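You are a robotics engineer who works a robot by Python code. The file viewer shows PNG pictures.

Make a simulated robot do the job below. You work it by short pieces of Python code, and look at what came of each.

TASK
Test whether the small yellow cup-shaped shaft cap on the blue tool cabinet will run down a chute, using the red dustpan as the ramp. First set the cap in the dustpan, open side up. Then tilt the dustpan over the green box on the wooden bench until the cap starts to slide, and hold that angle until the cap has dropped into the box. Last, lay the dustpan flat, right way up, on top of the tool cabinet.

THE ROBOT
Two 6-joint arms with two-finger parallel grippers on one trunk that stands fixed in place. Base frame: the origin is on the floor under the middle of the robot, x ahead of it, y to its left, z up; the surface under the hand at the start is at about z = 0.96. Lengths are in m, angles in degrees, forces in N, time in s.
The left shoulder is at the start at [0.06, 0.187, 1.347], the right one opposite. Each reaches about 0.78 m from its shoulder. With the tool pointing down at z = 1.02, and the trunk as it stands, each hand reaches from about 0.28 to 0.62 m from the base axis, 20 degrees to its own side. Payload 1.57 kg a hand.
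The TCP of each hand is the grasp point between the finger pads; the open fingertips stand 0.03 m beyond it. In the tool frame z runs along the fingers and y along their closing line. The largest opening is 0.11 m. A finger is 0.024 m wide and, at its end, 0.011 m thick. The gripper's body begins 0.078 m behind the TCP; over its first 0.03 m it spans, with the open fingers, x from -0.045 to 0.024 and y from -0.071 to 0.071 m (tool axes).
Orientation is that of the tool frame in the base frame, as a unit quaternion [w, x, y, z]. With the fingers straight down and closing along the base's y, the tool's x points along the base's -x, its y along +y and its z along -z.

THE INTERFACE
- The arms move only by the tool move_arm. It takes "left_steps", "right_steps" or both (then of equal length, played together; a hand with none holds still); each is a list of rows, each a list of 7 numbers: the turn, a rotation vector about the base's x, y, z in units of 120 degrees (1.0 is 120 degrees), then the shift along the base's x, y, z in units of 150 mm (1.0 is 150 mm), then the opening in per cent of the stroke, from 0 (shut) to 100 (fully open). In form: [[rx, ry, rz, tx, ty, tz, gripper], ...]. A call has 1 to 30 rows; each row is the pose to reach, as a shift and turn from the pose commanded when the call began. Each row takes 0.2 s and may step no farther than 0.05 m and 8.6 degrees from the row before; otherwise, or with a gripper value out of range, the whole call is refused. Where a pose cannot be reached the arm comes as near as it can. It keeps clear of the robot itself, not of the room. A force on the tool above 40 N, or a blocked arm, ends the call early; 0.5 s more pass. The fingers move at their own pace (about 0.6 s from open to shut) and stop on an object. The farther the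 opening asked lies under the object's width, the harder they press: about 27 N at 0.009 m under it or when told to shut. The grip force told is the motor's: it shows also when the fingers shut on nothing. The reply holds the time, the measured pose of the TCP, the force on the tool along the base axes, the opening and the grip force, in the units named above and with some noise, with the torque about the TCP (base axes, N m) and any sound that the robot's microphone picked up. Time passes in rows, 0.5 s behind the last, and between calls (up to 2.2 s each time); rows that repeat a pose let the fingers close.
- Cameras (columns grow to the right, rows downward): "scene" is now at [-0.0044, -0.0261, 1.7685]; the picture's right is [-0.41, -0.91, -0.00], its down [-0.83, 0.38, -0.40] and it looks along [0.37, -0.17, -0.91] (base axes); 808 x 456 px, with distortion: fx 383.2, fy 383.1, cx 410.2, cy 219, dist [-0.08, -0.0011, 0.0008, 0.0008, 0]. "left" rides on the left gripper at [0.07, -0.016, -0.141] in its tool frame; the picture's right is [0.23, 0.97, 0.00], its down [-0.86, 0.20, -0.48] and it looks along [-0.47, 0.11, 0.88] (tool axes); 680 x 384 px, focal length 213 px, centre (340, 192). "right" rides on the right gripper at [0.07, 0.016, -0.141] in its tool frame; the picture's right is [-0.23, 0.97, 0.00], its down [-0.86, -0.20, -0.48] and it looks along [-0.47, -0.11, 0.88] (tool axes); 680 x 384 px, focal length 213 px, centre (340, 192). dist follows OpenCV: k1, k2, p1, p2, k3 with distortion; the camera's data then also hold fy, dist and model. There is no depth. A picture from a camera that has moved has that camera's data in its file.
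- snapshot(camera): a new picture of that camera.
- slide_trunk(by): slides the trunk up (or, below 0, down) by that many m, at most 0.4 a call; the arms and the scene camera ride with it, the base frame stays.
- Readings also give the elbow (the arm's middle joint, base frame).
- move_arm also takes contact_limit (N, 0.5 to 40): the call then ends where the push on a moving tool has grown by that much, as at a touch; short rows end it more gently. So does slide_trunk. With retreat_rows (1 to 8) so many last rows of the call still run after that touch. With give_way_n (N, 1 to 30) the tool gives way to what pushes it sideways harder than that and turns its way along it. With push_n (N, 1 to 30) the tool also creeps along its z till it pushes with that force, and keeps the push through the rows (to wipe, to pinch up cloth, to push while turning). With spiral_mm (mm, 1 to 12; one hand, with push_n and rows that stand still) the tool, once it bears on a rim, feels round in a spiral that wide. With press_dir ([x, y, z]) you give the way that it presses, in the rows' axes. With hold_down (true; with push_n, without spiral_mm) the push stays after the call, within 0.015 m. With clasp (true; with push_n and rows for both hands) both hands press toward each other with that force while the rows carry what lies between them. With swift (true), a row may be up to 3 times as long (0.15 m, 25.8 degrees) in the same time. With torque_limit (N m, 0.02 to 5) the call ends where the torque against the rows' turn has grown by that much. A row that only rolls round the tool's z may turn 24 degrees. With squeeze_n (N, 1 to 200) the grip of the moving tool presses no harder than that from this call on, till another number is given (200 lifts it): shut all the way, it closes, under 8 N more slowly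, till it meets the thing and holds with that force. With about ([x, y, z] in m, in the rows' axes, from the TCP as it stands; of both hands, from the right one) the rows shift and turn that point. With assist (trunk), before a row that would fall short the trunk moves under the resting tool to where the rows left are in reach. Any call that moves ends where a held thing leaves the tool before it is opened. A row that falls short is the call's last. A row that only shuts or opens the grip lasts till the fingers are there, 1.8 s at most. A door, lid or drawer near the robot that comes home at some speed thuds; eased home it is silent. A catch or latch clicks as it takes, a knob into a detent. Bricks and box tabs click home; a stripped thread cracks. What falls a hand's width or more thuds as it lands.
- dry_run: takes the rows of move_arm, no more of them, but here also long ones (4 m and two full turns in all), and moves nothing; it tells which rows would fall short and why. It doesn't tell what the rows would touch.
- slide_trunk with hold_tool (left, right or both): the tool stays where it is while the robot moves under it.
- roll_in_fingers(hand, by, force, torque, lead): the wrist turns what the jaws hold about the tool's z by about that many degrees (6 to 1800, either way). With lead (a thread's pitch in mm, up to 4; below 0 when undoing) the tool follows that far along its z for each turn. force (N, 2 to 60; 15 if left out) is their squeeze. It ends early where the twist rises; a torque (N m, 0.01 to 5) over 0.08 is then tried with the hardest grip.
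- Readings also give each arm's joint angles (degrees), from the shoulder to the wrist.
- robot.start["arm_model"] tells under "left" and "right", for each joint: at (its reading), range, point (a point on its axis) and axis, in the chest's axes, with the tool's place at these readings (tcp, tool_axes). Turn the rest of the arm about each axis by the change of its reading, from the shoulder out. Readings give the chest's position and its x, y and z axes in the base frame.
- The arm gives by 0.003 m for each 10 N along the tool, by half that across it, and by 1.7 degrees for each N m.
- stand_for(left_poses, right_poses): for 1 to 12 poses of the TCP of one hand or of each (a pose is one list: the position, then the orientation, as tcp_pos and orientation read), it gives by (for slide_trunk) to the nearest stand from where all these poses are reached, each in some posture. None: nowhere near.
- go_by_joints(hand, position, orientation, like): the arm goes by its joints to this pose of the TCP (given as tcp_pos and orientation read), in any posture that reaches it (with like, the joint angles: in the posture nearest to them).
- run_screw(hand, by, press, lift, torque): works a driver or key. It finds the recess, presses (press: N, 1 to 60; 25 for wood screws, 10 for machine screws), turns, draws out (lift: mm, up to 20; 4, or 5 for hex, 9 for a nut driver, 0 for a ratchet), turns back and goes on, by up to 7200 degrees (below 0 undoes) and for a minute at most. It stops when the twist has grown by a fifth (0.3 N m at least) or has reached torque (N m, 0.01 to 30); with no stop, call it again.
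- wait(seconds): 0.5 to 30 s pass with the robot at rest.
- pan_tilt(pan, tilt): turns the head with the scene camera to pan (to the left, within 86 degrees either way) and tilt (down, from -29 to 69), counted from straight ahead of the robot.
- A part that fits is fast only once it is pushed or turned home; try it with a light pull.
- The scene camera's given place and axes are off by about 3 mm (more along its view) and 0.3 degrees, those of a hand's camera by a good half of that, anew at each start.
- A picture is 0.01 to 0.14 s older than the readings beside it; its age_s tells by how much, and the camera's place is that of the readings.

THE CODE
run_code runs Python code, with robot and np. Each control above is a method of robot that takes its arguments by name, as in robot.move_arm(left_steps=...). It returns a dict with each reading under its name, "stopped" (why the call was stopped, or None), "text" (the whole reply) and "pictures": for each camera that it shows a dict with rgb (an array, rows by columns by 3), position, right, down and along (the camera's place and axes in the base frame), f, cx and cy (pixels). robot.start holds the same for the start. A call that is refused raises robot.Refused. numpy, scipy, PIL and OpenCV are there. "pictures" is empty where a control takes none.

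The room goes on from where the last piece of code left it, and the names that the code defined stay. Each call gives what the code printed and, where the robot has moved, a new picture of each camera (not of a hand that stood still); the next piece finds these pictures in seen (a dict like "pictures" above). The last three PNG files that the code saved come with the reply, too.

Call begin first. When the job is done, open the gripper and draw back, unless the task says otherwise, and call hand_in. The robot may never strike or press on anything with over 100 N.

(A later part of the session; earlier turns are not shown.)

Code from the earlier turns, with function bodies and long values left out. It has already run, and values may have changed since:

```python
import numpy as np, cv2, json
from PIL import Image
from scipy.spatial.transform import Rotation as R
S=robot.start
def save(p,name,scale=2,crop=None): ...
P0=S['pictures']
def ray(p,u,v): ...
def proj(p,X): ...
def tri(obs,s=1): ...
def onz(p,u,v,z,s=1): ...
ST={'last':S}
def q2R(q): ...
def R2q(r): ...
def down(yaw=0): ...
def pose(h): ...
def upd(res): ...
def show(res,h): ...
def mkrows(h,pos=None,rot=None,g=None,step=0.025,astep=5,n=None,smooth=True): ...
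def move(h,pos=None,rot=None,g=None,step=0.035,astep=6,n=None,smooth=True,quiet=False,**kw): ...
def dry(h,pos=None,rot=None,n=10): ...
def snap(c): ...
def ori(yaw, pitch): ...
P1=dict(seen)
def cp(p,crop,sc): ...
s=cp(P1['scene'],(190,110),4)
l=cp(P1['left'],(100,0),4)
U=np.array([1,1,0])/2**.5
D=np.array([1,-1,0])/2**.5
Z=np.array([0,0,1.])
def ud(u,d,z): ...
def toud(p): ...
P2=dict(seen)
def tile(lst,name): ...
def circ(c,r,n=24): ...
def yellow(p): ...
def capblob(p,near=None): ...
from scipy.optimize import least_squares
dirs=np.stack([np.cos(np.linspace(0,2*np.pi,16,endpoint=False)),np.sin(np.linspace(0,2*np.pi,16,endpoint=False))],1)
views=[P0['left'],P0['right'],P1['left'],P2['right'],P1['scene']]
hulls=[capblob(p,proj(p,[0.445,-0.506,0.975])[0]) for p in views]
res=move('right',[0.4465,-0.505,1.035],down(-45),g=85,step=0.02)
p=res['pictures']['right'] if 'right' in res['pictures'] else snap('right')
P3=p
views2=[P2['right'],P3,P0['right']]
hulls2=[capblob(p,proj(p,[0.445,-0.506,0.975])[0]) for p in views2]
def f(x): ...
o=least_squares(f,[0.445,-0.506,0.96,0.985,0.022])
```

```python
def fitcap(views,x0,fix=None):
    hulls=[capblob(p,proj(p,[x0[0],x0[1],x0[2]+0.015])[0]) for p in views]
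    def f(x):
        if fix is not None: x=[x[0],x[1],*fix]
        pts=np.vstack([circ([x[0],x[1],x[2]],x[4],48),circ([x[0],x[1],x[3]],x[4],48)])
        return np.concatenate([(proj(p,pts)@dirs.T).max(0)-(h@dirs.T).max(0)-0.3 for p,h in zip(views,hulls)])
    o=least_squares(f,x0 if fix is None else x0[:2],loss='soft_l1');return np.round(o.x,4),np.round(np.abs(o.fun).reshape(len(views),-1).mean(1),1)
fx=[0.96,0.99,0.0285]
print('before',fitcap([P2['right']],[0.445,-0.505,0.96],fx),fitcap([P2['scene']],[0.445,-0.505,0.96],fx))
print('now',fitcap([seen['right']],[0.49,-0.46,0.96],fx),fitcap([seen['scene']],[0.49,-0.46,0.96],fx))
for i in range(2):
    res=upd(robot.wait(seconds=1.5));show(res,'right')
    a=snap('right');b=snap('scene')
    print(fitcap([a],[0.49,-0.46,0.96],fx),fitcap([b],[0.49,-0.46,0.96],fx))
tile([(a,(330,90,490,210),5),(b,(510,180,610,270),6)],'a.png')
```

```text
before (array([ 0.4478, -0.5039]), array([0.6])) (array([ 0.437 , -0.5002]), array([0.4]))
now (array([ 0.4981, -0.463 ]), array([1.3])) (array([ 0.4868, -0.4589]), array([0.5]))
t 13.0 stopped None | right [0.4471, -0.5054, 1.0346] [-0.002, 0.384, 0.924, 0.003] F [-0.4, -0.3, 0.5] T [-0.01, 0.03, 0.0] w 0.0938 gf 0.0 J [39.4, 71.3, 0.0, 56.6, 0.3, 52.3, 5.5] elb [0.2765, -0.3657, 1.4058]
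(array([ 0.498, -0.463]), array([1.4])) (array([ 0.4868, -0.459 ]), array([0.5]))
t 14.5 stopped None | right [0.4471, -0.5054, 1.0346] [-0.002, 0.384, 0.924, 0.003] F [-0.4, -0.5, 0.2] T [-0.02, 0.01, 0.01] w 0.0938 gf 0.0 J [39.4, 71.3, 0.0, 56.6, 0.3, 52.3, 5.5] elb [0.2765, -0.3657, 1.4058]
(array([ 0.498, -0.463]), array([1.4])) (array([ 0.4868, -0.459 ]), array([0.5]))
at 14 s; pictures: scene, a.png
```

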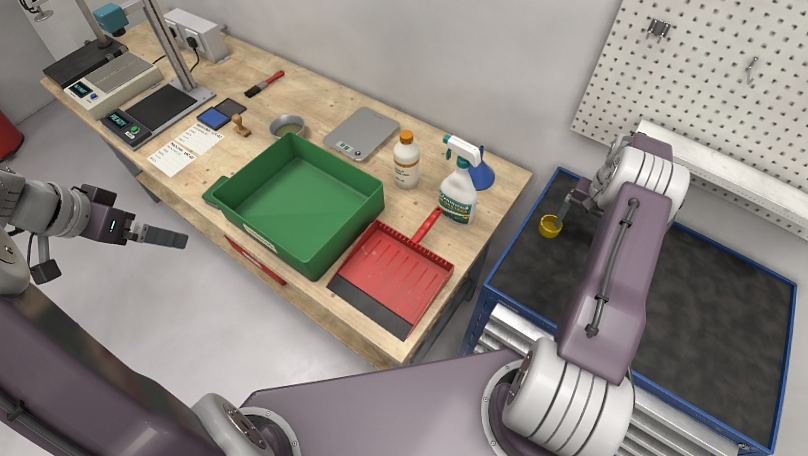

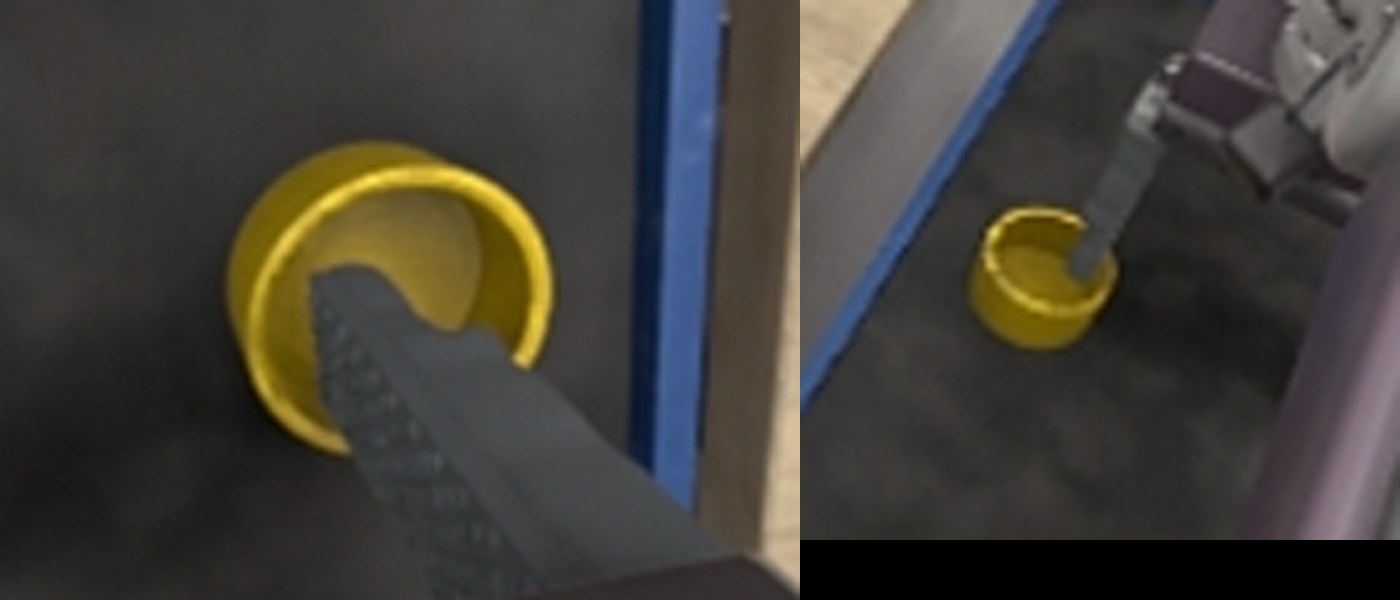

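```python
P3=a
res=move('right',[0.447,-0.505,1.07],down(-45),step=0.02)
res=upd(robot.slide_trunk(by=-0.07,hold_tool='both'));show(res,'right')
P3b=snap('right')
res=move('right',[0.497,-0.463,1.07],down(-45),step=0.02)
P4=snap('right')
res=move('right',[0.497,-0.463,1.04],down(-45),step=0.015)
P5=snap('right')
print(fitcap([P4],[0.49,-0.46,0.96],fx),fitcap([P5],[0.49,-0.46,0.96],fx))
print(fitcap([P3,P3b,P4,P5],[0.49,-0.46,0.96,0.99,0.028]))
print(fitcap([P3,P3b,P4,P5,snap('left'),snap('scene')],[0.49,-0.46,0.96,0.99,0.028]))
```

```text
t 15.5 stopped None | right [0.4471, -0.5033, 1.0701] [0.004, 0.379, 0.925, -0.002] F [0.4, -0.6, -0.4] T [0.0, -0.05, -0.07] w 0.0938 gf 0.0 J [39.3, 65.5, 0.0, 60.5, 0.0, 53.6, 5.3] elb [0.2707, -0.3619, 1.4355]
t 17.2 stopped None | right [0.4471, -0.5031, 1.0699] [0.003, 0.379, 0.925, -0.001] F [0.8, -0.2, -0.1] T [0.0, 0.02, 0.0] w 0.0938 gf 0.0 J [39.3, 57.9, 0.0, 60.2, 0.0, 61.5, 5.3] elb [0.2598, -0.3544, 1.4042]
t 18.6 stopped None | right [0.4962, -0.4628, 1.0701] [-0.001, 0.384, 0.923, -0.003] F [-0.2, -0.1, 0.4] T [-0.01, 0.01, 0.01] w 0.0938 gf 0.1 J [32.2, 63.0, 0.0, 49.4, -0.3, 67.6, 13.1] elb [0.2877, -0.3317, 1.3841]
t 19.7 stopped None | right [0.4983, -0.463, 1.0397] [-0.003, 0.384, 0.923, 0.002] F [0.9, 0.0, 0.6] T [-0.02, -0.01, 0.03] w 0.0938 gf 0.0 J [32.4, 66.6, 0.0, 48.9, 0.3, 64.6, 12.6] elb [0.2909, -0.3374, 1.3609]
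(array([ 0.4965, -0.4618]), array([0.7])) (array([ 0.4966, -0.4626]), array([0.9]))
(array([ 0.4964, -0.462 ,  0.9684,  0.9885,  0.0283]), array([0.9, 0.6, 0.4, 0.3]))
(array([ 0.4964, -0.4622,  0.9629,  0.9892,  0.0279]), array([1.2, 0.7, 0.4, 0.3, 0.8, 2.4]))
at 20 s; pictures: scene, right
```

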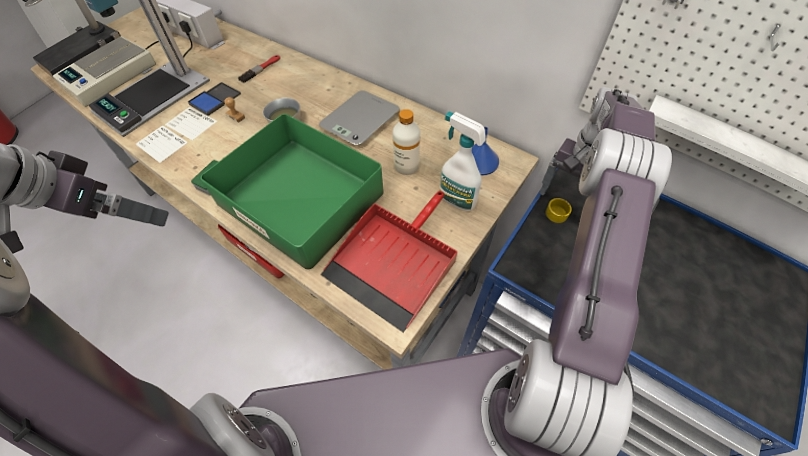

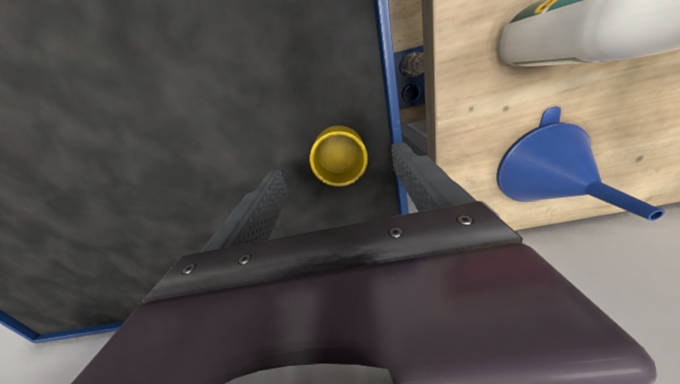

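```python
res=move('right',[0.4965,-0.4623,1.03],down(-45),g=70,n=3)
res=move('right',[0.4965,-0.4623,0.997],down(-45),step=0.008,contact_limit=4)
print(fitcap([snap('right')],[0.49,-0.46,0.96],fx))
```

```text
t 20.8 stopped None | right [0.497, -0.4618, 1.0303] [0.002, 0.38, 0.925, -0.001] F [-0.1, -0.1, 0.2] T [0.0, 0.0, 0.01] w 0.077 gf 0.0 J [32.3, 66.6, 0.0, 51.3, 0.0, 61.8, 12.5] elb [0.295, -0.3327, 1.3632]
t 22.7 stopped None | right [0.4951, -0.4634, 0.9968] [0.002, 0.384, 0.923, -0.001] F [-0.1, 0.2, -0.9] T [-0.01, 0.01, -0.02] w 0.077 gf 0.0 J [32.5, 70.6, 0.0, 50.7, 0.0, 58.5, 12.8] elb [0.2983, -0.3355, 1.3418]
(array([ 0.4969, -0.4638]), array([1.7]))
at 23 s; pictures: scene, right
```

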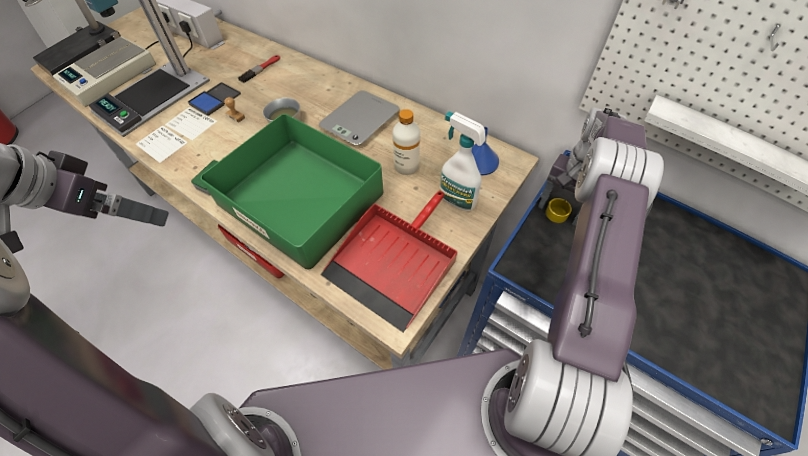

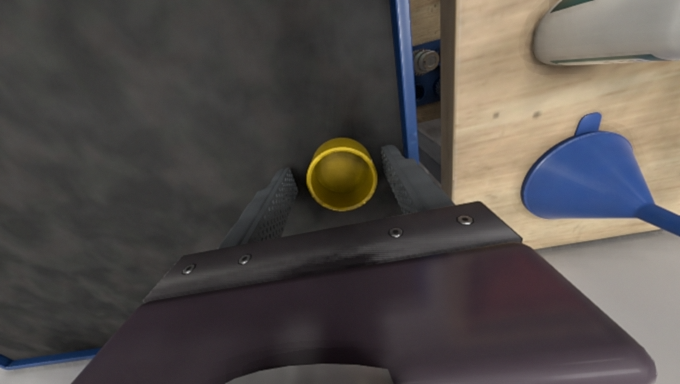

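```python
P6=seen['right']
print(fitcap([P3,P3b,P4,P5,P6],[0.49,-0.46,0.96,0.99,0.028]))
res=move('right',[0.4968,-0.4628,0.992],down(-45),n=3,contact_limit=3)
if res['stopped'] is None:
    res=move('right',g=0,n=7,squeeze_n=12)
    P7=snap('right');zgrab=res['right_tcp_pos'][2]
    res=move('right',pose('right')[0]+[0,0,0.05],step=0.015)
```

```text
(array([ 0.4962, -0.462 ,  0.9685,  0.9894,  0.028 ]), array([0.9, 0.7, 0.5, 0.3, 0.7]))
t 23.8 stopped None | right [0.4974, -0.4621, 0.9927] [0.0, 0.384, 0.923, 0.004] F [-0.3, 1.1, 0.1] T [0.02, 0.01, 0.0] w 0.077 gf 0.0 J [32.5, 72.0, 0.0, 48.8, 0.5, 59.2, 12.5] elb [0.3026, -0.339, 1.3388]
t 26.8 stopped None | right [0.4977, -0.4623, 0.9932] [-0.004, 0.385, 0.923, 0.003] F [0.0, -0.3, -0.3] T [0.0, 0.02, 0.02] w 0.0531 gf 10.5 J [32.4, 72.6, 0.0, 47.3, 0.3, 60.6, 12.7] elb [0.2968, -0.3397, 1.332]
t 28.2 stopped None | right [0.4974, -0.4623, 1.0422] [-0.005, 0.385, 0.923, 0.003] F [-0.2, 0.1, -0.5] T [-0.02, -0.02, 0.02] w 0.0531 gf 11.1 J [32.4, 66.7, 0.0, 48.2, 0.3, 65.6, 12.7] elb [0.2959, -0.3342, 1.3599]
at 28 s; pictures: scene, right
```

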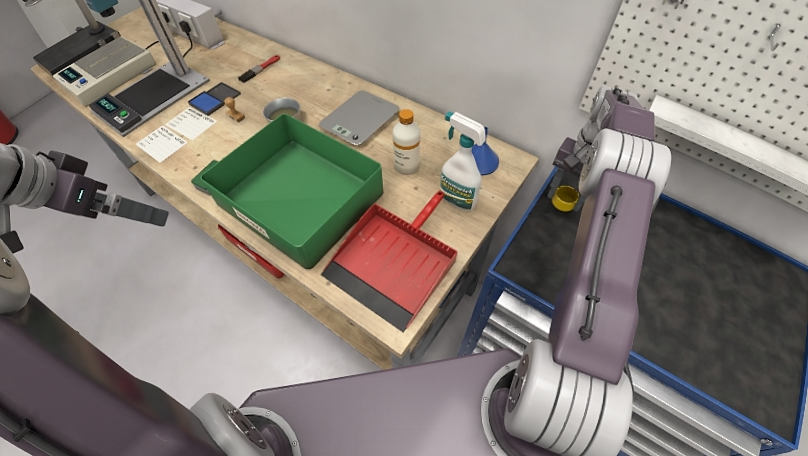

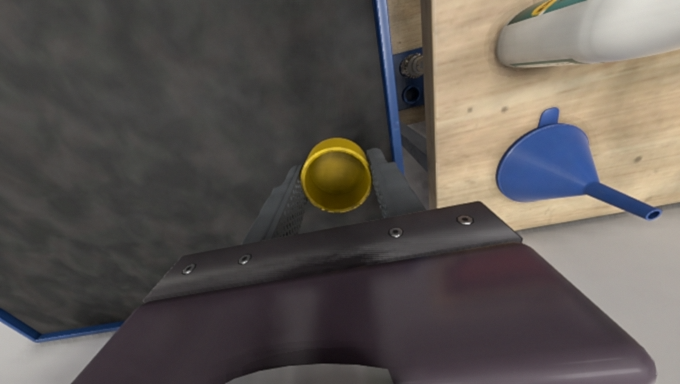

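```python
res=move('right',ud(0.02,0.66,1.10),down(-45),step=0.025,quiet=True)
res=move('right',ud(0.05,0.38,1.10),down(-45),quiet=True)
res=move('right',ud(0.29,0.365,1.08),down(-45))
P8=snap('right')
res=move('right',ud(0.29,0.365,0.99),down(-45),step=0.025)
P9=snap('right')
```

```text
t 36.5 stopped None | right [0.4621, -0.055, 1.0805] [0.0, 0.38, 0.925, -0.001] F [0.2, 0.4, 0.2] T [-0.02, -0.04, -0.03] w 0.0531 gf 10.9 J [-18.3, 41.7, 0.0, 91.1, 0.0, 47.2, 63.1] elb [0.2622, -0.1228, 1.4724]
t 38.1 stopped None | right [0.4644, -0.0512, 0.9908] [-0.001, 0.384, 0.923, -0.002] F [0.1, 0.0, -1.0] T [0.0, 0.0, 0.01] w 0.0531 gf 10.4 J [-18.6, 54.2, 0.0, 90.1, -0.1, 35.8, 63.9] elb [0.3003, -0.1078, 1.4174]
at 38 s; pictures: scene, right
```

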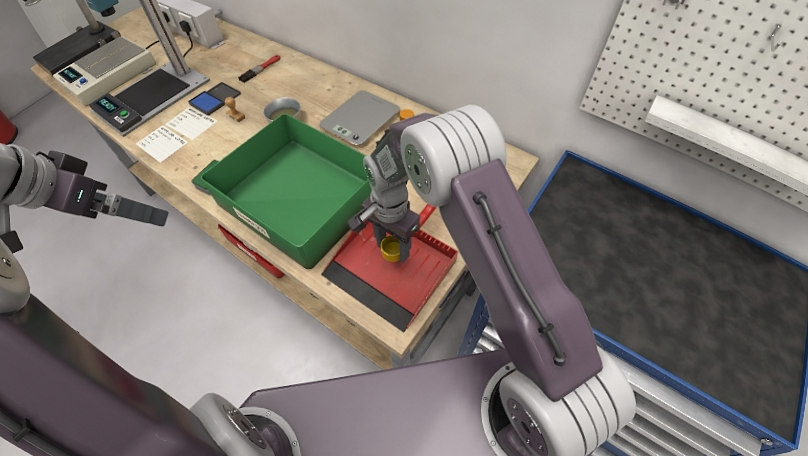

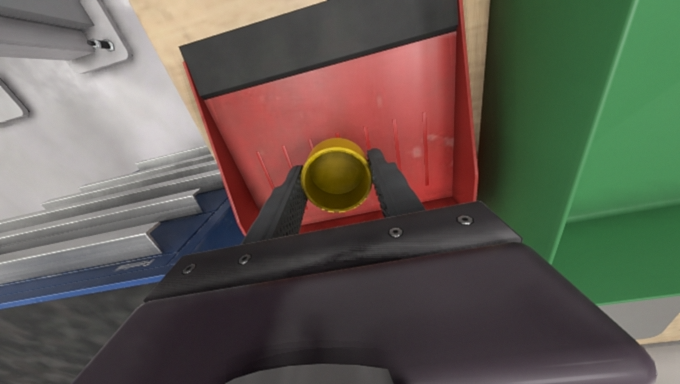

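```python
save(P8,'a.png',2);save(P9,'b.png',2)
res=move('right',ud(0.29,0.365,0.955),down(-45),step=0.015)
res=move('right',ud(0.29,0.365,0.925),down(-45),n=20,smooth=False,contact_limit=2.5)
res=upd(robot.wait(seconds=0.6));show(res,'right')
```

```text
t 39.3 stopped None | right [0.4615, -0.0529, 0.9537] [0.003, 0.385, 0.923, 0.003] F [0.0, 0.4, -0.6] T [0.03, 0.01, 0.01] w 0.0531 gf 10.4 J [-18.4, 59.3, 0.0, 89.8, 0.2, 30.5, 63.5] elb [0.3093, -0.1036, 1.3967]
t 42.7 stopped stopped in row 14 (right hand): the force on the tool changed by as much as was asked; the commanded pose now lies on the row's line, as far along as the tool got | right [0.4619, -0.0523, 0.9376] [0.001, 0.38, 0.925, 0.002] F [-0.6, 0.0, 0.6] T [0.0, 0.01, 0.0] w 0.0531 gf 10.6 J [-18.4, 62.3, 0.0, 88.0, 0.2, 29.4, 63.0] elb [0.3129, -0.1065, 1.3817]
   >> stopped in row 14 (right hand): the force on the tool changed by as much as was asked; the commanded pose now lies on the row's line, as far along as the tool got
t 43.3 stopped None | right [0.4619, -0.0523, 0.9376] [0.001, 0.38, 0.925, 0.002] F [0.2, 0.0, 0.1] T [0.01, 0.04, -0.01] w 0.0531 gf 10.4 J [-18.4, 62.3, 0.0, 88.0, 0.2, 29.4, 63.0] elb [0.3129, -0.1065, 1.3817]
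at 43 s; pictures: scene, right, a.png, b.png
```

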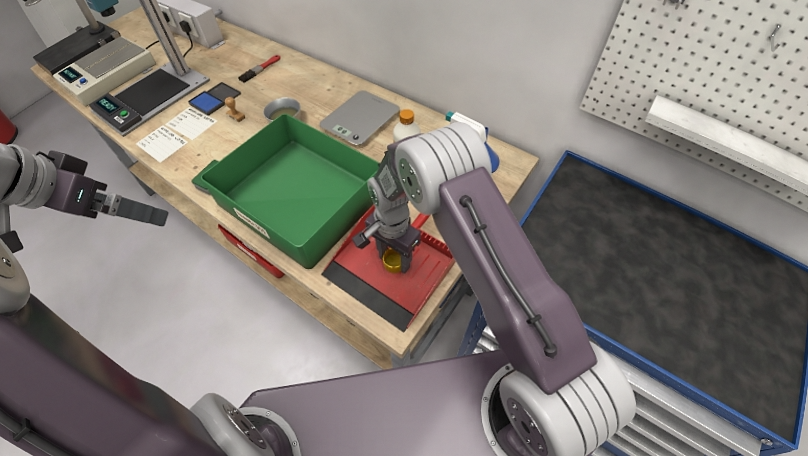

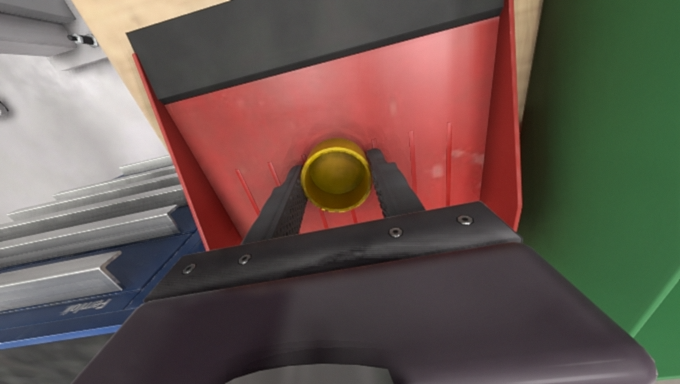

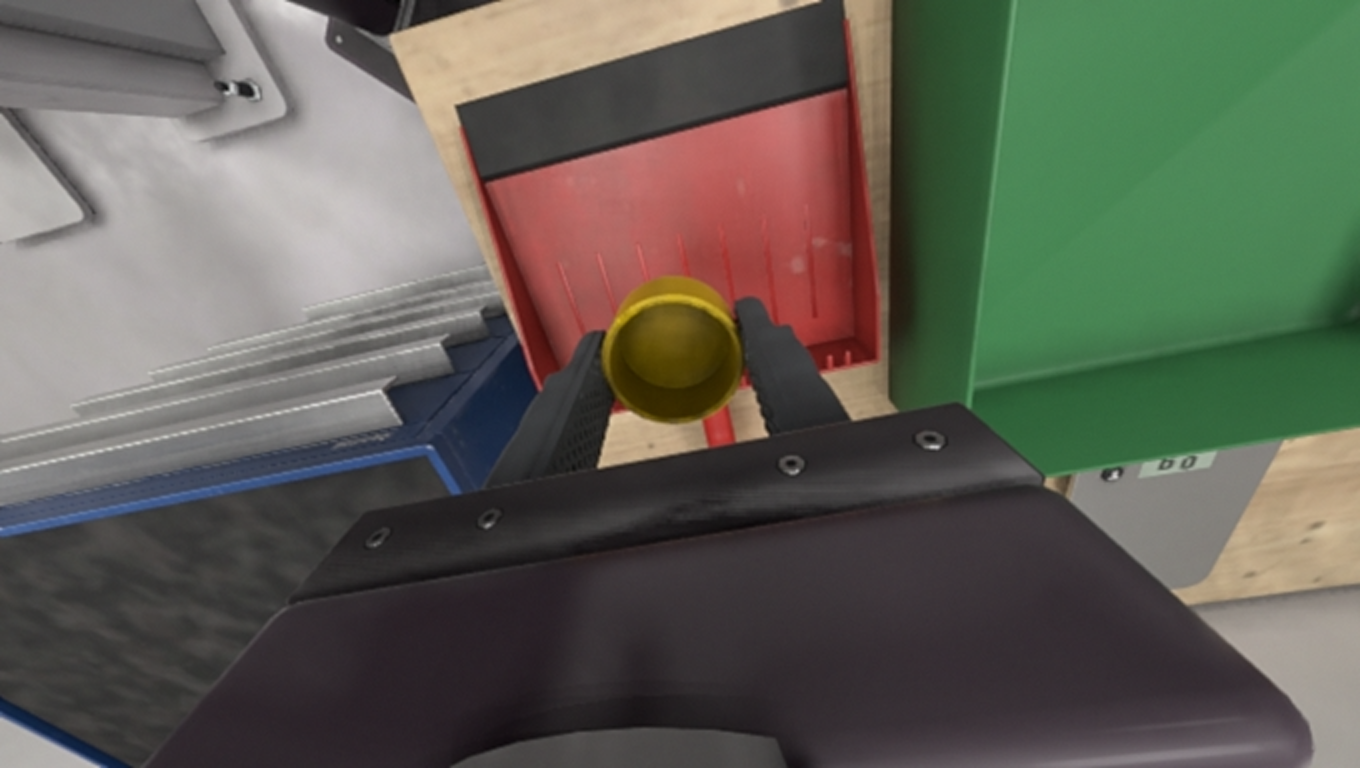

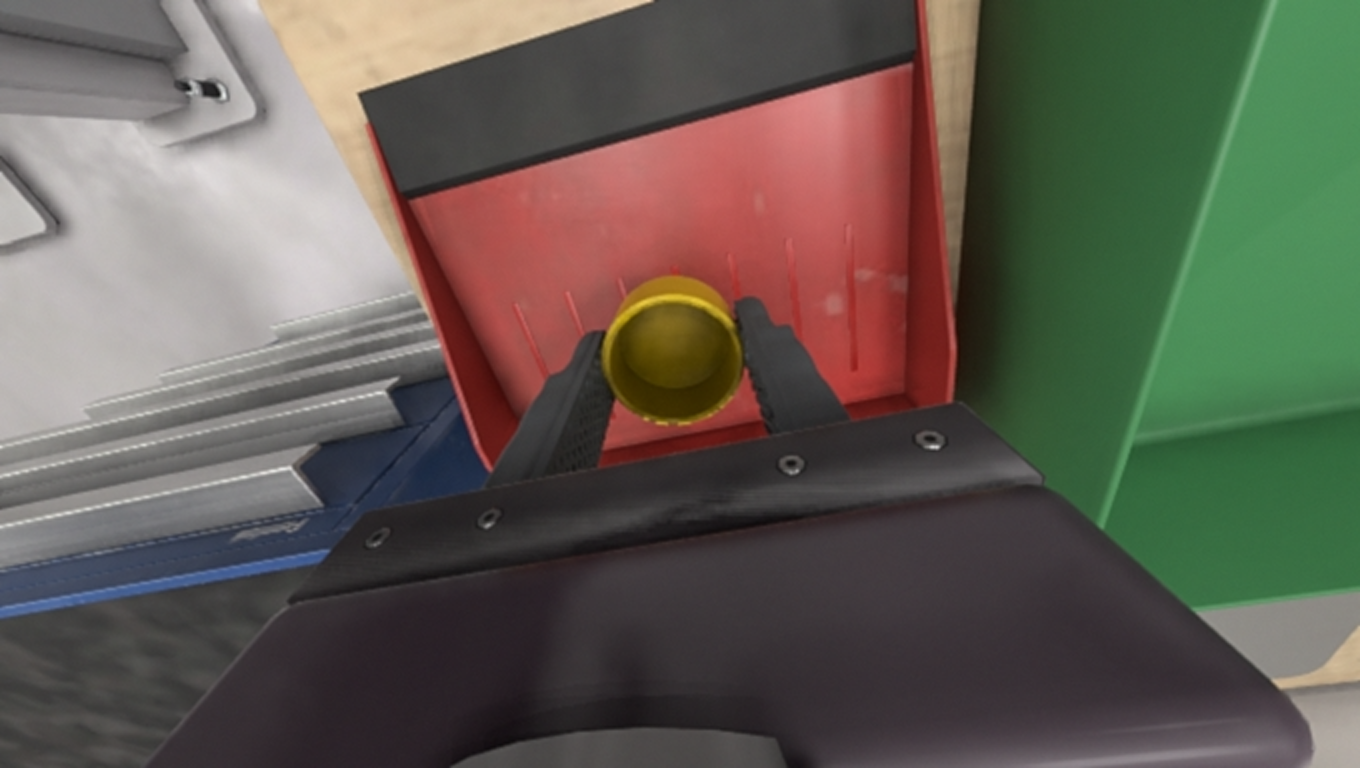

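```python
P10=seen['right']
res=move('right',g=72,n=4)
res=move('right',ud(0.29,0.365,1.03),down(-45),step=0.02)
P11=snap('right')
res=move('right',ud(0.29,0.485,1.03),down(-45),step=0.025)
P12=snap('right')
save(P12,'a.png',4,(180,0,500,240))
```

```text
t 44.5 stopped None | right [0.4623, -0.0527, 0.9376] [-0.004, 0.38, 0.925, 0.0] F [-0.7, -0.4, 0.4] T [-0.03, 0.02, 0.0] w 0.0792 gf 0.1 J [-18.2, 62.6, 0.0, 87.1, 0.6, 30.5, 62.5] elb [0.3158, -0.1038, 1.3797]
t 46.2 stopped None | right [0.4634, -0.053, 1.0293] [0.002, 0.384, 0.923, 0.001] F [-0.5, -0.2, -0.5] T [0.03, -0.03, 0.03] w 0.0792 gf 0.0 J [-18.3, 48.3, 0.0, 91.7, -0.1, 39.7, 63.6] elb [0.2813, -0.1151, 1.4473]
t 48.3 stopped None | right [0.5499, -0.1381, 1.03] [0.001, 0.384, 0.923, 0.001] F [-0.9, -0.1, 0.0] T [0.02, 0.02, 0.02] w 0.0792 gf 0.0 J [-5.7, 60.3, 0.0, 65.1, 0.1, 54.4, 50.9] elb [0.324, -0.1609, 1.3935]
at 48 s; pictures: scene, right, a.png
```

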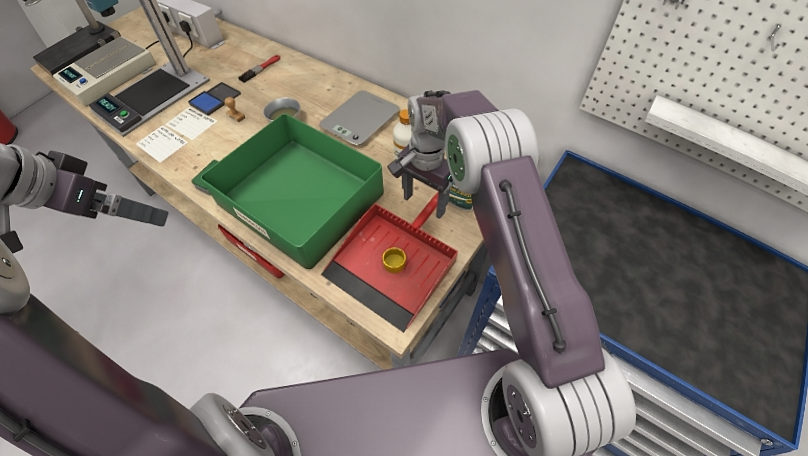

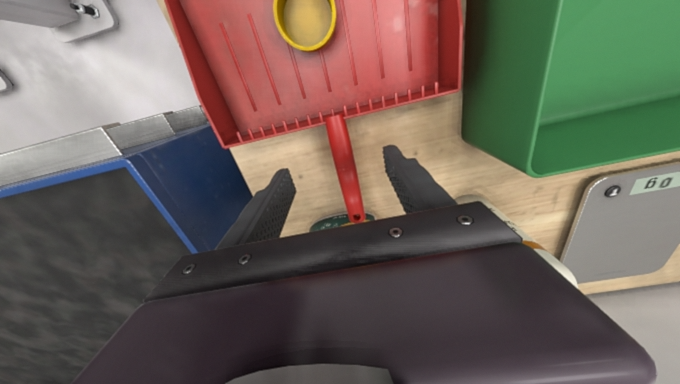

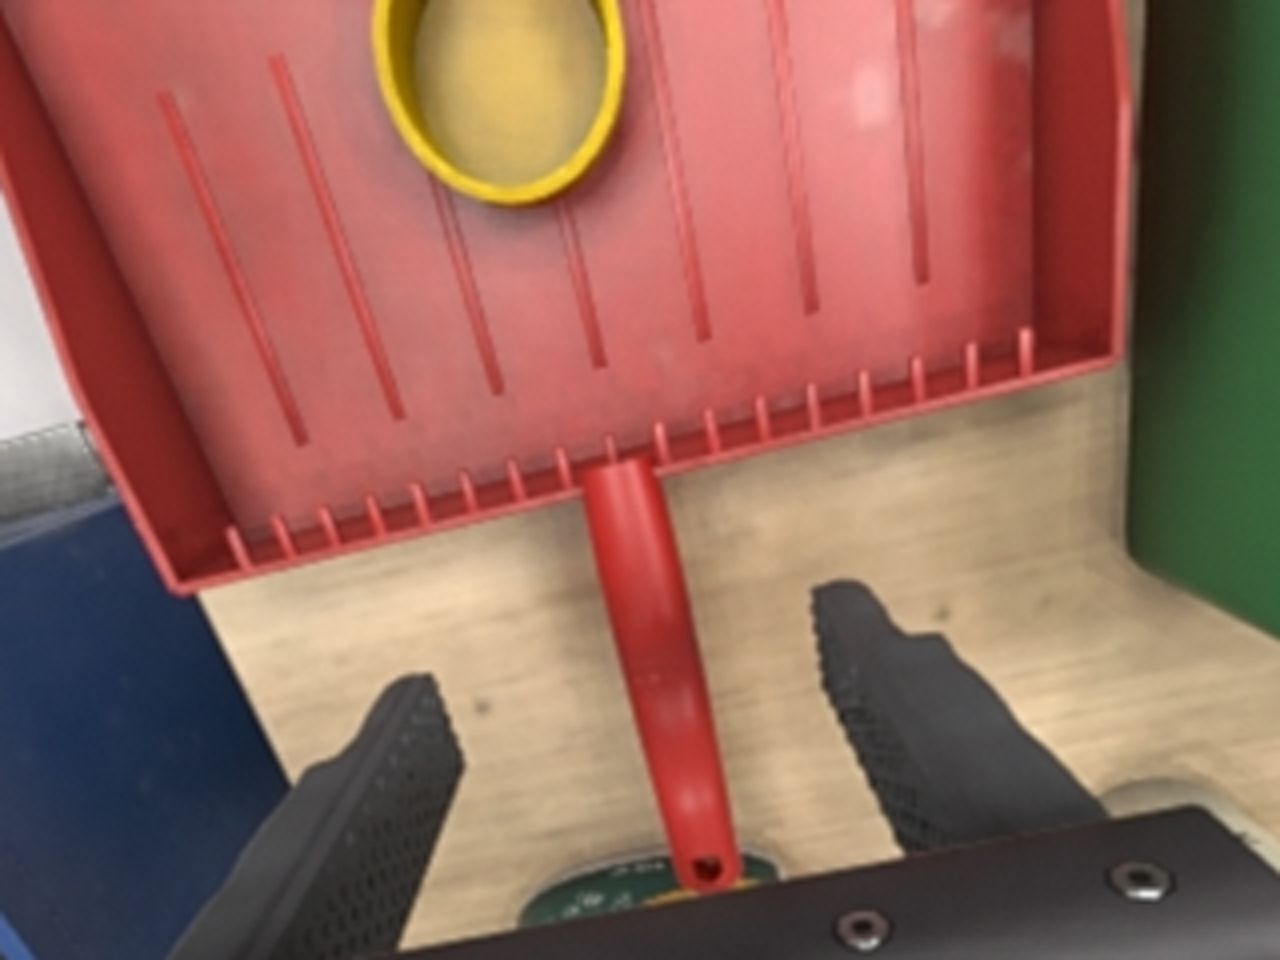

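```python
res=move('right',ud(0.21,0.45,1.05),down(-45),step=0.03)
P13=snap('right')
res=move('right',ud(0.33,0.45,1.05),down(-45),step=0.03)
P14=snap('right')
save(P13,'a.png',4,(260,0,580,260));save(P14,'b.png',4,(140,0,460,260))
```

```text
t 49.7 stopped None | right [0.4655, -0.1694, 1.0494] [0.0, 0.38, 0.925, -0.002] F [-0.1, -0.1, -0.4] T [0.02, 0.03, 0.01] w 0.0792 gf 0.2 J [-2.5, 43.0, 0.0, 97.6, -0.5, 39.4, 47.6] elb [0.2769, -0.1794, 1.4651]
t 51.6 stopped None | right [0.5514, -0.084, 1.0488] [-0.002, 0.384, 0.923, -0.001] F [0.1, 0.0, 0.0] T [-0.02, 0.03, -0.01] w 0.0792 gf 0.0 J [-11.6, 60.9, 0.0, 58.8, 0.1, 60.4, 56.7] elb [0.3223, -0.1335, 1.3909]
at 52 s; pictures: scene, right, a.png, b.png
```

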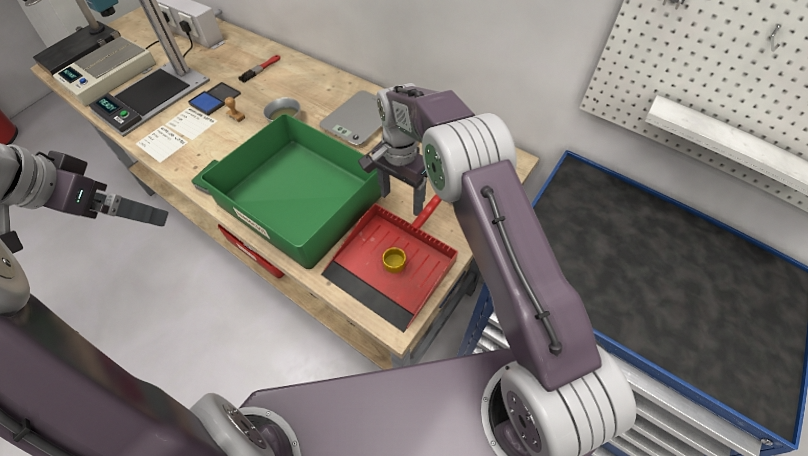

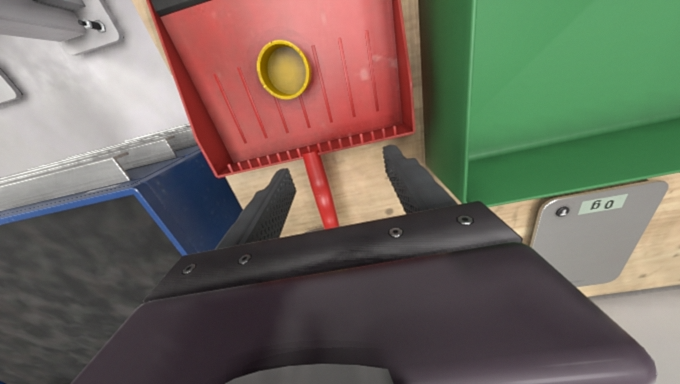

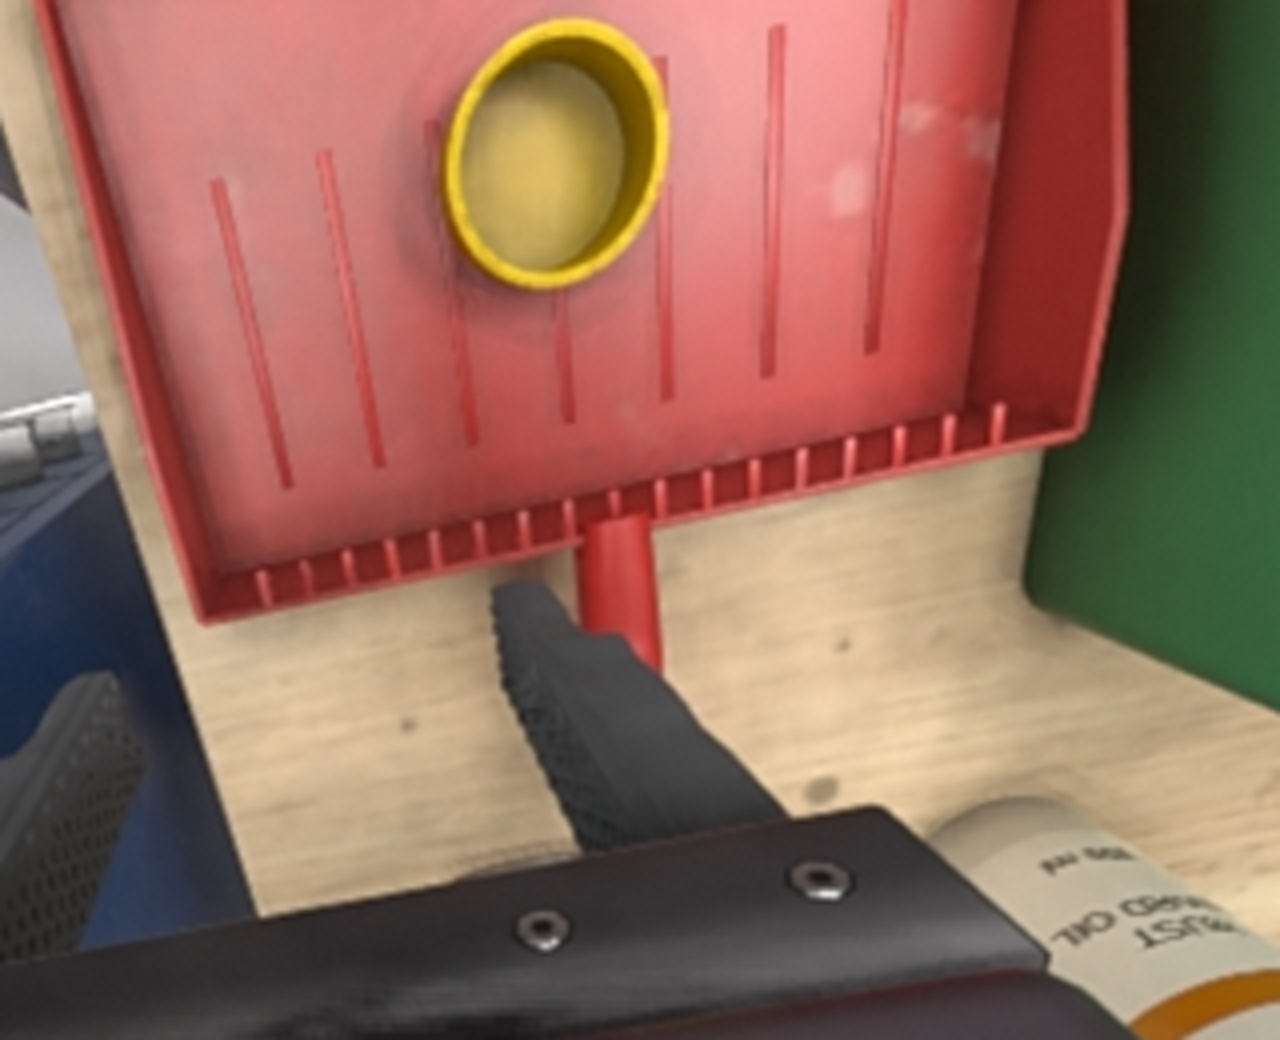

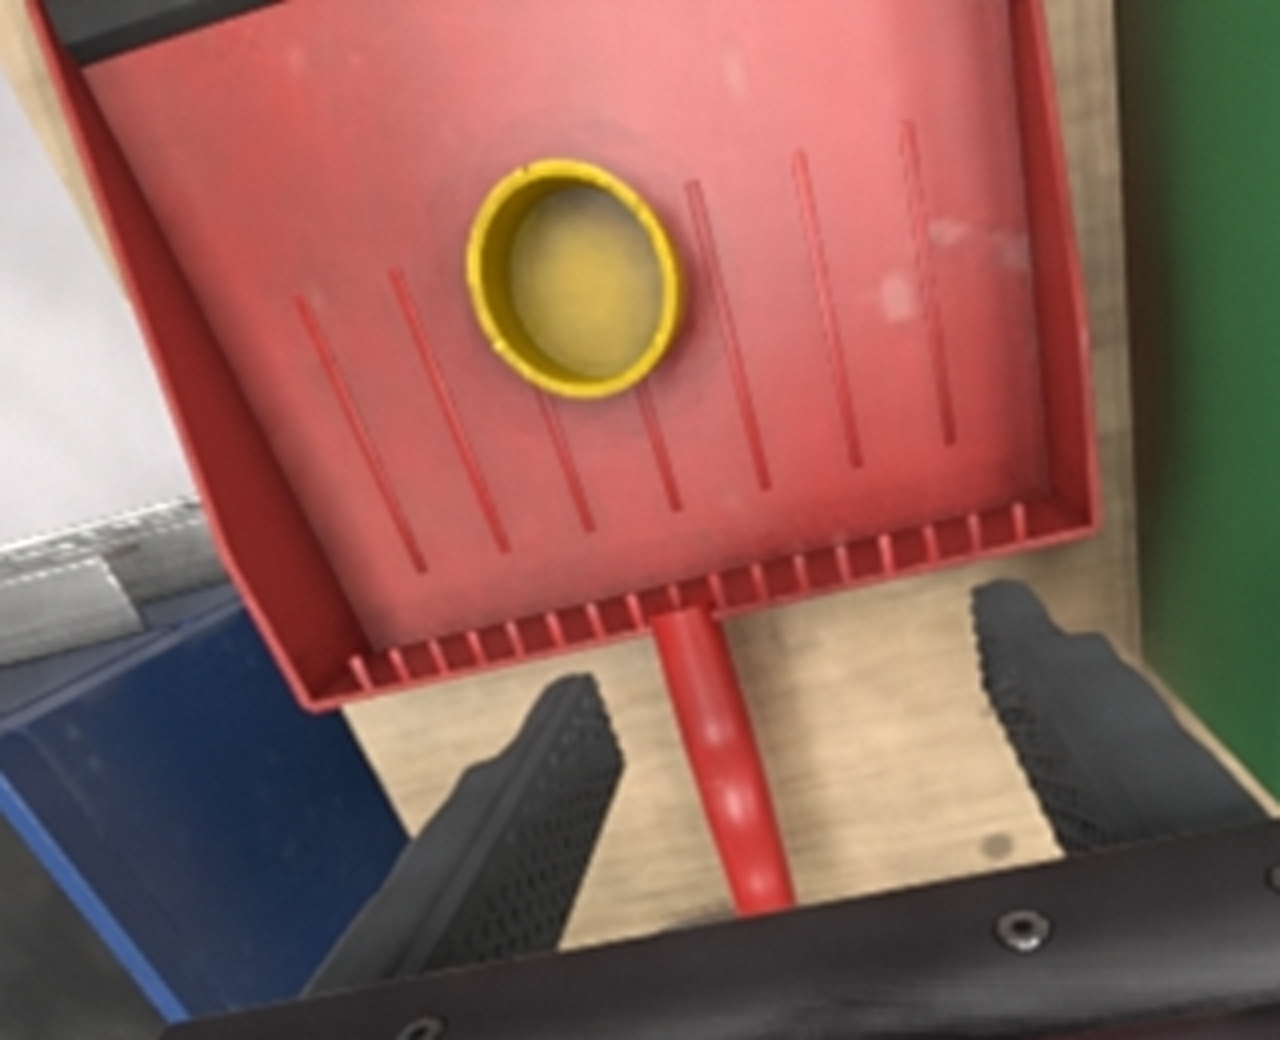

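```python
a=cp(P12,(180,0),4);b=cp(P13,(260,0),4);c=cp(P14,(140,0),4);e=cp(P8,(0,0),2);g=cp(P9,(0,0),2)
for n,o in dict(backR=[a(178,594),b(204,622),c(312,712)],backL=[a(1120,358),b(1082,436),c(1097,530)],
  root=[a(617,461),b(617,517),c(684,610)],rib=[a(599,366),b(569,422),c(676,511)],
  knot=[a(942,612),b(843,644)],knotb=[a(482,707),b(407,724)],knot2=[b(820,790),c(997,846)],
  tip=[a(712,888),l(340,622),s(997,390)],
  lipR=[e(457,105),g(360,93),cp(P10,(0,0),1)(127,33)],
  ridgeTopR=[e(481,177),g(402,192),c(68,48)],ridgeBotR=[e(484,181),g(408,198),c(82,65)],
  ).items():
    X,er=tri(o);print(n,toud(X),er)
for uv in [(584,490),(655,475),(620,650),(692,620),(680,860),(738,850)]: print(uv,toud(onz(*a(*uv),0.94)))
print(toud(np.append(fitcap([P12,P13,P14,P11][1:3],[0.46,-0.05,0.905],[0.908,0.934,0.028])[0],0)))
```

```text
backR [0.1764 0.4524 0.9538] [[-0.8, 0.0], [0.1, -0.1], [0.7, 0.1]]
backL [0.4142 0.4526 0.9536] [[-1.3, 1.0], [0.9, -1.8], [0.5, 1.0]]
root [0.2958 0.4484 0.9505] [[-0.5, 1.0], [0.3, -1.1], [0.3, 0.2]]
rib [0.2944 0.4281 0.9097] [[-0.8, 0.4], [0.2, -0.9], [0.6, 0.5]]
knot [0.3864 0.5267 0.8996] [[-0.1, 0.6], [0.1, -0.5]]
knotb [0.228  0.5231 0.901 ] [[-0.0, 0.4], [0.0, -0.3]]
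knot2 [0.3799 0.5859 0.9024] [[-0.1, -0.3], [0.1, 0.3]]
tip [0.2931 0.572  0.9564] [[-1.9, -2.4], [0.2, -0.4], [0.2, -1.8]]
lipR [0.1761 0.2391 0.9045] [[-0.1, 0.4], [0.3, -0.2], [-0.4, -0.6]]
ridgeTopR [0.1759 0.2798 0.9104] [[0.2, -0.0], [-0.2, -0.2], [-0.1, 0.3]]
ridgeBotR [0.1752 0.2826 0.9071] [[0.3, 0.1], [-0.3, -0.4], [-0.1, 0.2]]
(584, 490) [0.2857 0.4541 0.94  ]
(655, 475) [0.3047 0.4547 0.94  ]
(620, 650) [0.2841 0.4994 0.94  ]
(692, 620) [0.306  0.4954 0.94  ]
(680, 860) [0.2856 0.5748 0.94  ]
(738, 850) [0.3048 0.5754 0.94  ]
[0.2896 0.3627 0.    ]
at 52 s; pictures: none, as the robot has not moved
```

```python
AM=S['arm_model']
def fk(h,q):
    m=AM[h];Rm=np.eye(3);t=np.zeros(3);pts=[]
    for i in range(7):
        ax=np.array(m['axis'][i]);p=np.array(m['point'][i])
        pts.append(Rm@p+t)
        if np.linalg.norm(ax)<.5: continue
        Ri=R.from_rotvec(ax/np.linalg.norm(ax)*np.radians(q[i]-m['at'][i])).as_matrix()
        t=t+Rm@(p-Ri@p);Rm=Rm@Ri
    return Rm@np.array(m['tcp'])+t,R.from_matrix(Rm@np.array(m['tool_axes']).T),pts
def ik(h,pos,rot,q0,cz):
    idx=[0,1,3,4,5,6];rg=np.array(AM[h]['range'])[idx];c=np.array([0.001,-0.001,cz])
    def f(x):
        q=np.zeros(7);q[idx]=x;p,r,_=fk(h,q)
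        return np.r_[(p+c-pos)*100,(r*rot.inv()).as_rotvec()*20]
    o=least_squares(f,np.clip(np.array(q0)[idx],rg[:,0]+.1,rg[:,1]-.1),bounds=(rg[:,0],rg[:,1]))
    q=np.zeros(7);q[idx]=o.x;return np.round(q,1),round(float(np.linalg.norm(o.fun)),2)
def hp(head,lean): # tool x toward heading; fingers lean toward heading
    return R.from_euler('z',head,degrees=True)*R.from_euler('y',-lean,degrees=True)*down(180)
print(hp(135,0).as_matrix().round(2),hp(45,35).as_matrix().round(2))
q=ST['last']['right_joint angles'];cz=ST['last']['chest position'][2];print(cz)
def pourpose(lip,head,th,lean,L=0.255,H=0.04):
    Rp=R.from_euler('z',head,degrees=True)*R.from_euler('y',th,degrees=True)
    return lip+Rp.apply([-L,0,H]),hp(head,lean-th)
seq=[('grip1',ud(.295,.478,.943),hp(135,0)),('mid',ud(.18,.43,.99),hp(90,0)),('set',ud(.17,.35,.943),hp(45,0)),('re',ud(.16,.35,.943),hp(45,35)),('up',ud(.16,.35,1.09),hp(45,35))]
for th in (0,10,20,30,35,40,45): seq.append((f'pour{th}',*pourpose(ud(.57,.36,1.035),45,th,35)))
seq+=[('back',ud(.16,.35,1.12),hp(45,35)),('c0',ud(-.1,.5,1.12),hp(10,35)),('c1',ud(-.3,.6,1.0),hp(0,35)),('c2',ud(-.35,.66,1.0),hp(45,35)),('c3',ud(-.25,.575,1.0),hp(-45,35))]
for czz in (cz,cz+0.12):
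  q=ST['last']['right_joint angles']
  for n,p_,r_ in seq:
    q,e_=ik('right',p_,r_,q,czz);print(n,np.round(p_,3),q,e_)
```

```text
[[-0.71  0.71 -0.  ]
 [ 0.71  0.71  0.  ]
 [ 0.   -0.   -1.  ]] [[ 0.58  0.71  0.41]
 [ 0.58 -0.71  0.41]
 [ 0.57 -0.   -0.82]]
1.2788
grip1 [ 0.547 -0.129  0.943] [-6.8 72.9  0.  59.9  0.1 47.3 51.7] 0.0
mid [ 0.431 -0.177  0.99 ] [-1.600e+00  4.800e+01  0.000e+00  1.069e+02  1.000e-01  2.520e+01
  9.150e+01] 0.0
set [ 0.368 -0.127  0.943] [-11.   51.8   0.  120.1   0.4   8.1 145.6] 0.0
re [ 0.361 -0.134  0.943] [ 12.8  61.    0.  139.9 -40.  -49.  156.4] 0.0
up [ 0.361 -0.134  1.09 ] [ 13.8  32.4   0.  147.  -56.2 -37.6 172. ] 4.49
pour0 [ 0.477 -0.032  1.075] [-17.7  35.    0.  128.1 -17.9 -20.6 172. ] 3.8
pour10 [ 0.485 -0.024  1.119] [-14.3  30.8   0.  108.6  34.5  22.5 119.3] 0.0
pour20 [ 0.498 -0.011  1.16 ] [-18.4  33.2   0.   89.    9.6  44.7 147.4] 0.0
pour30 [0.516 0.006 1.197] [-22.   44.2   0.   58.3   2.1  72.9 156.5] 0.0
pour35 [0.526 0.017 1.214] [-2.360e+01  5.950e+01  0.000e+00  2.420e+01  1.000e-01  9.640e+01
  1.586e+02] 0.0
pour40 [0.538 0.029 1.23 ] [-25.1  63.1   0.   14.2  -1.7 102.3 159.6] 2.38
pour45 [0.55  0.041 1.244] [-26.5  62.2   0.   14.2  -3.5 102.3 160.4] 4.97
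back [ 0.361 -0.134  1.12 ] [ 12.9  14.2   0.  147.   90.6  29.2  36.2] 0.5
c0 [ 0.283 -0.424  1.12 ] [ 71.8  22.    0.  132.8  64.   39.1  42.1] 0.0
c1 [ 0.212 -0.636  1.   ] [88.4 63.3  0.  79.3 49.7 48.7 54.1] 0.0
c2 [ 0.219 -0.714  1.   ] [84.8 90.   0.  14.2 27.2 85.9 49. ] 5.94
c3 [ 0.23  -0.583  1.   ] [ 76.5  48.8   0.  122.9 140.6  28.2   9.2] 0.0
grip1 [ 0.547 -0.129  0.943] [-6.8 98.5  0.  32.1  0.1 49.4 51.7] 0.0
mid [ 0.431 -0.177  0.99 ] [-1.6 69.4  0.  96.8  0.2 13.9 91.4] 0.0
set [ 0.368 -0.127  0.943] [-11.   75.7   0.  105.4  -3.1  -1.1 149.1] 0.0
re [ 0.361 -0.134  0.943] [ 12.7  86.7   0.  119.2 -37.5 -52.9 152.5] 0.0
up [ 0.361 -0.134  1.09 ] [ 12.8  54.4   0.  143.2 -42.  -46.5 159.4] 0.0
pour0 [ 0.477 -0.032  1.075] [-13.   59.    0.  119.  -24.9 -34.7 172. ] 2.1
pour10 [ 0.485 -0.024  1.119] [-20.1  48.6   0.  114.1 -15.7  -9.5 172. ] 3.06
pour20 [ 0.498 -0.011  1.16 ] [-18.4  47.    0.   94.3  15.4  26.  140.3] 0.0
pour30 [0.516 0.006 1.197] [-22.   52.3   0.   70.6   2.5  52.5 155.6] 0.0
pour35 [0.526 0.017 1.214] [-2.360e+01  5.930e+01  0.000e+00  5.190e+01  1.000e-01  6.880e+01
  1.586e+02] 0.0
pour40 [0.538 0.029 1.23 ] [-25.1  75.7   0.   14.2  -1.6  93.7 160. ] 0.5
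pour45 [0.55  0.041 1.244] [-26.4  74.5   0.   14.2  -3.2  94.3 161. ] 2.94
back [ 0.361 -0.134  1.12 ] [ 12.8  46.6   0.  146.2 134.6  43.1 -15.9] 0.0
c0 [ 0.283 -0.424  1.12 ] [ 71.9  47.3   0.  130.6  95.1  34.7   3.7] 0.0
c1 [ 0.212 -0.636  1.   ] [88.4 84.5  0.  63.5 53.6 45.4 48.4] 0.0
c2 [ 0.219 -0.714  1.   ] [ 84.3 101.4   0.   14.2  27.3  72.   44.1] 7.56
c3 [ 0.23  -0.583  1.   ] [ 76.5  73.    0.  109.4 150.1  37.   -2. ] 0.0
at 52 s; pictures: none, as the robot has not moved
```

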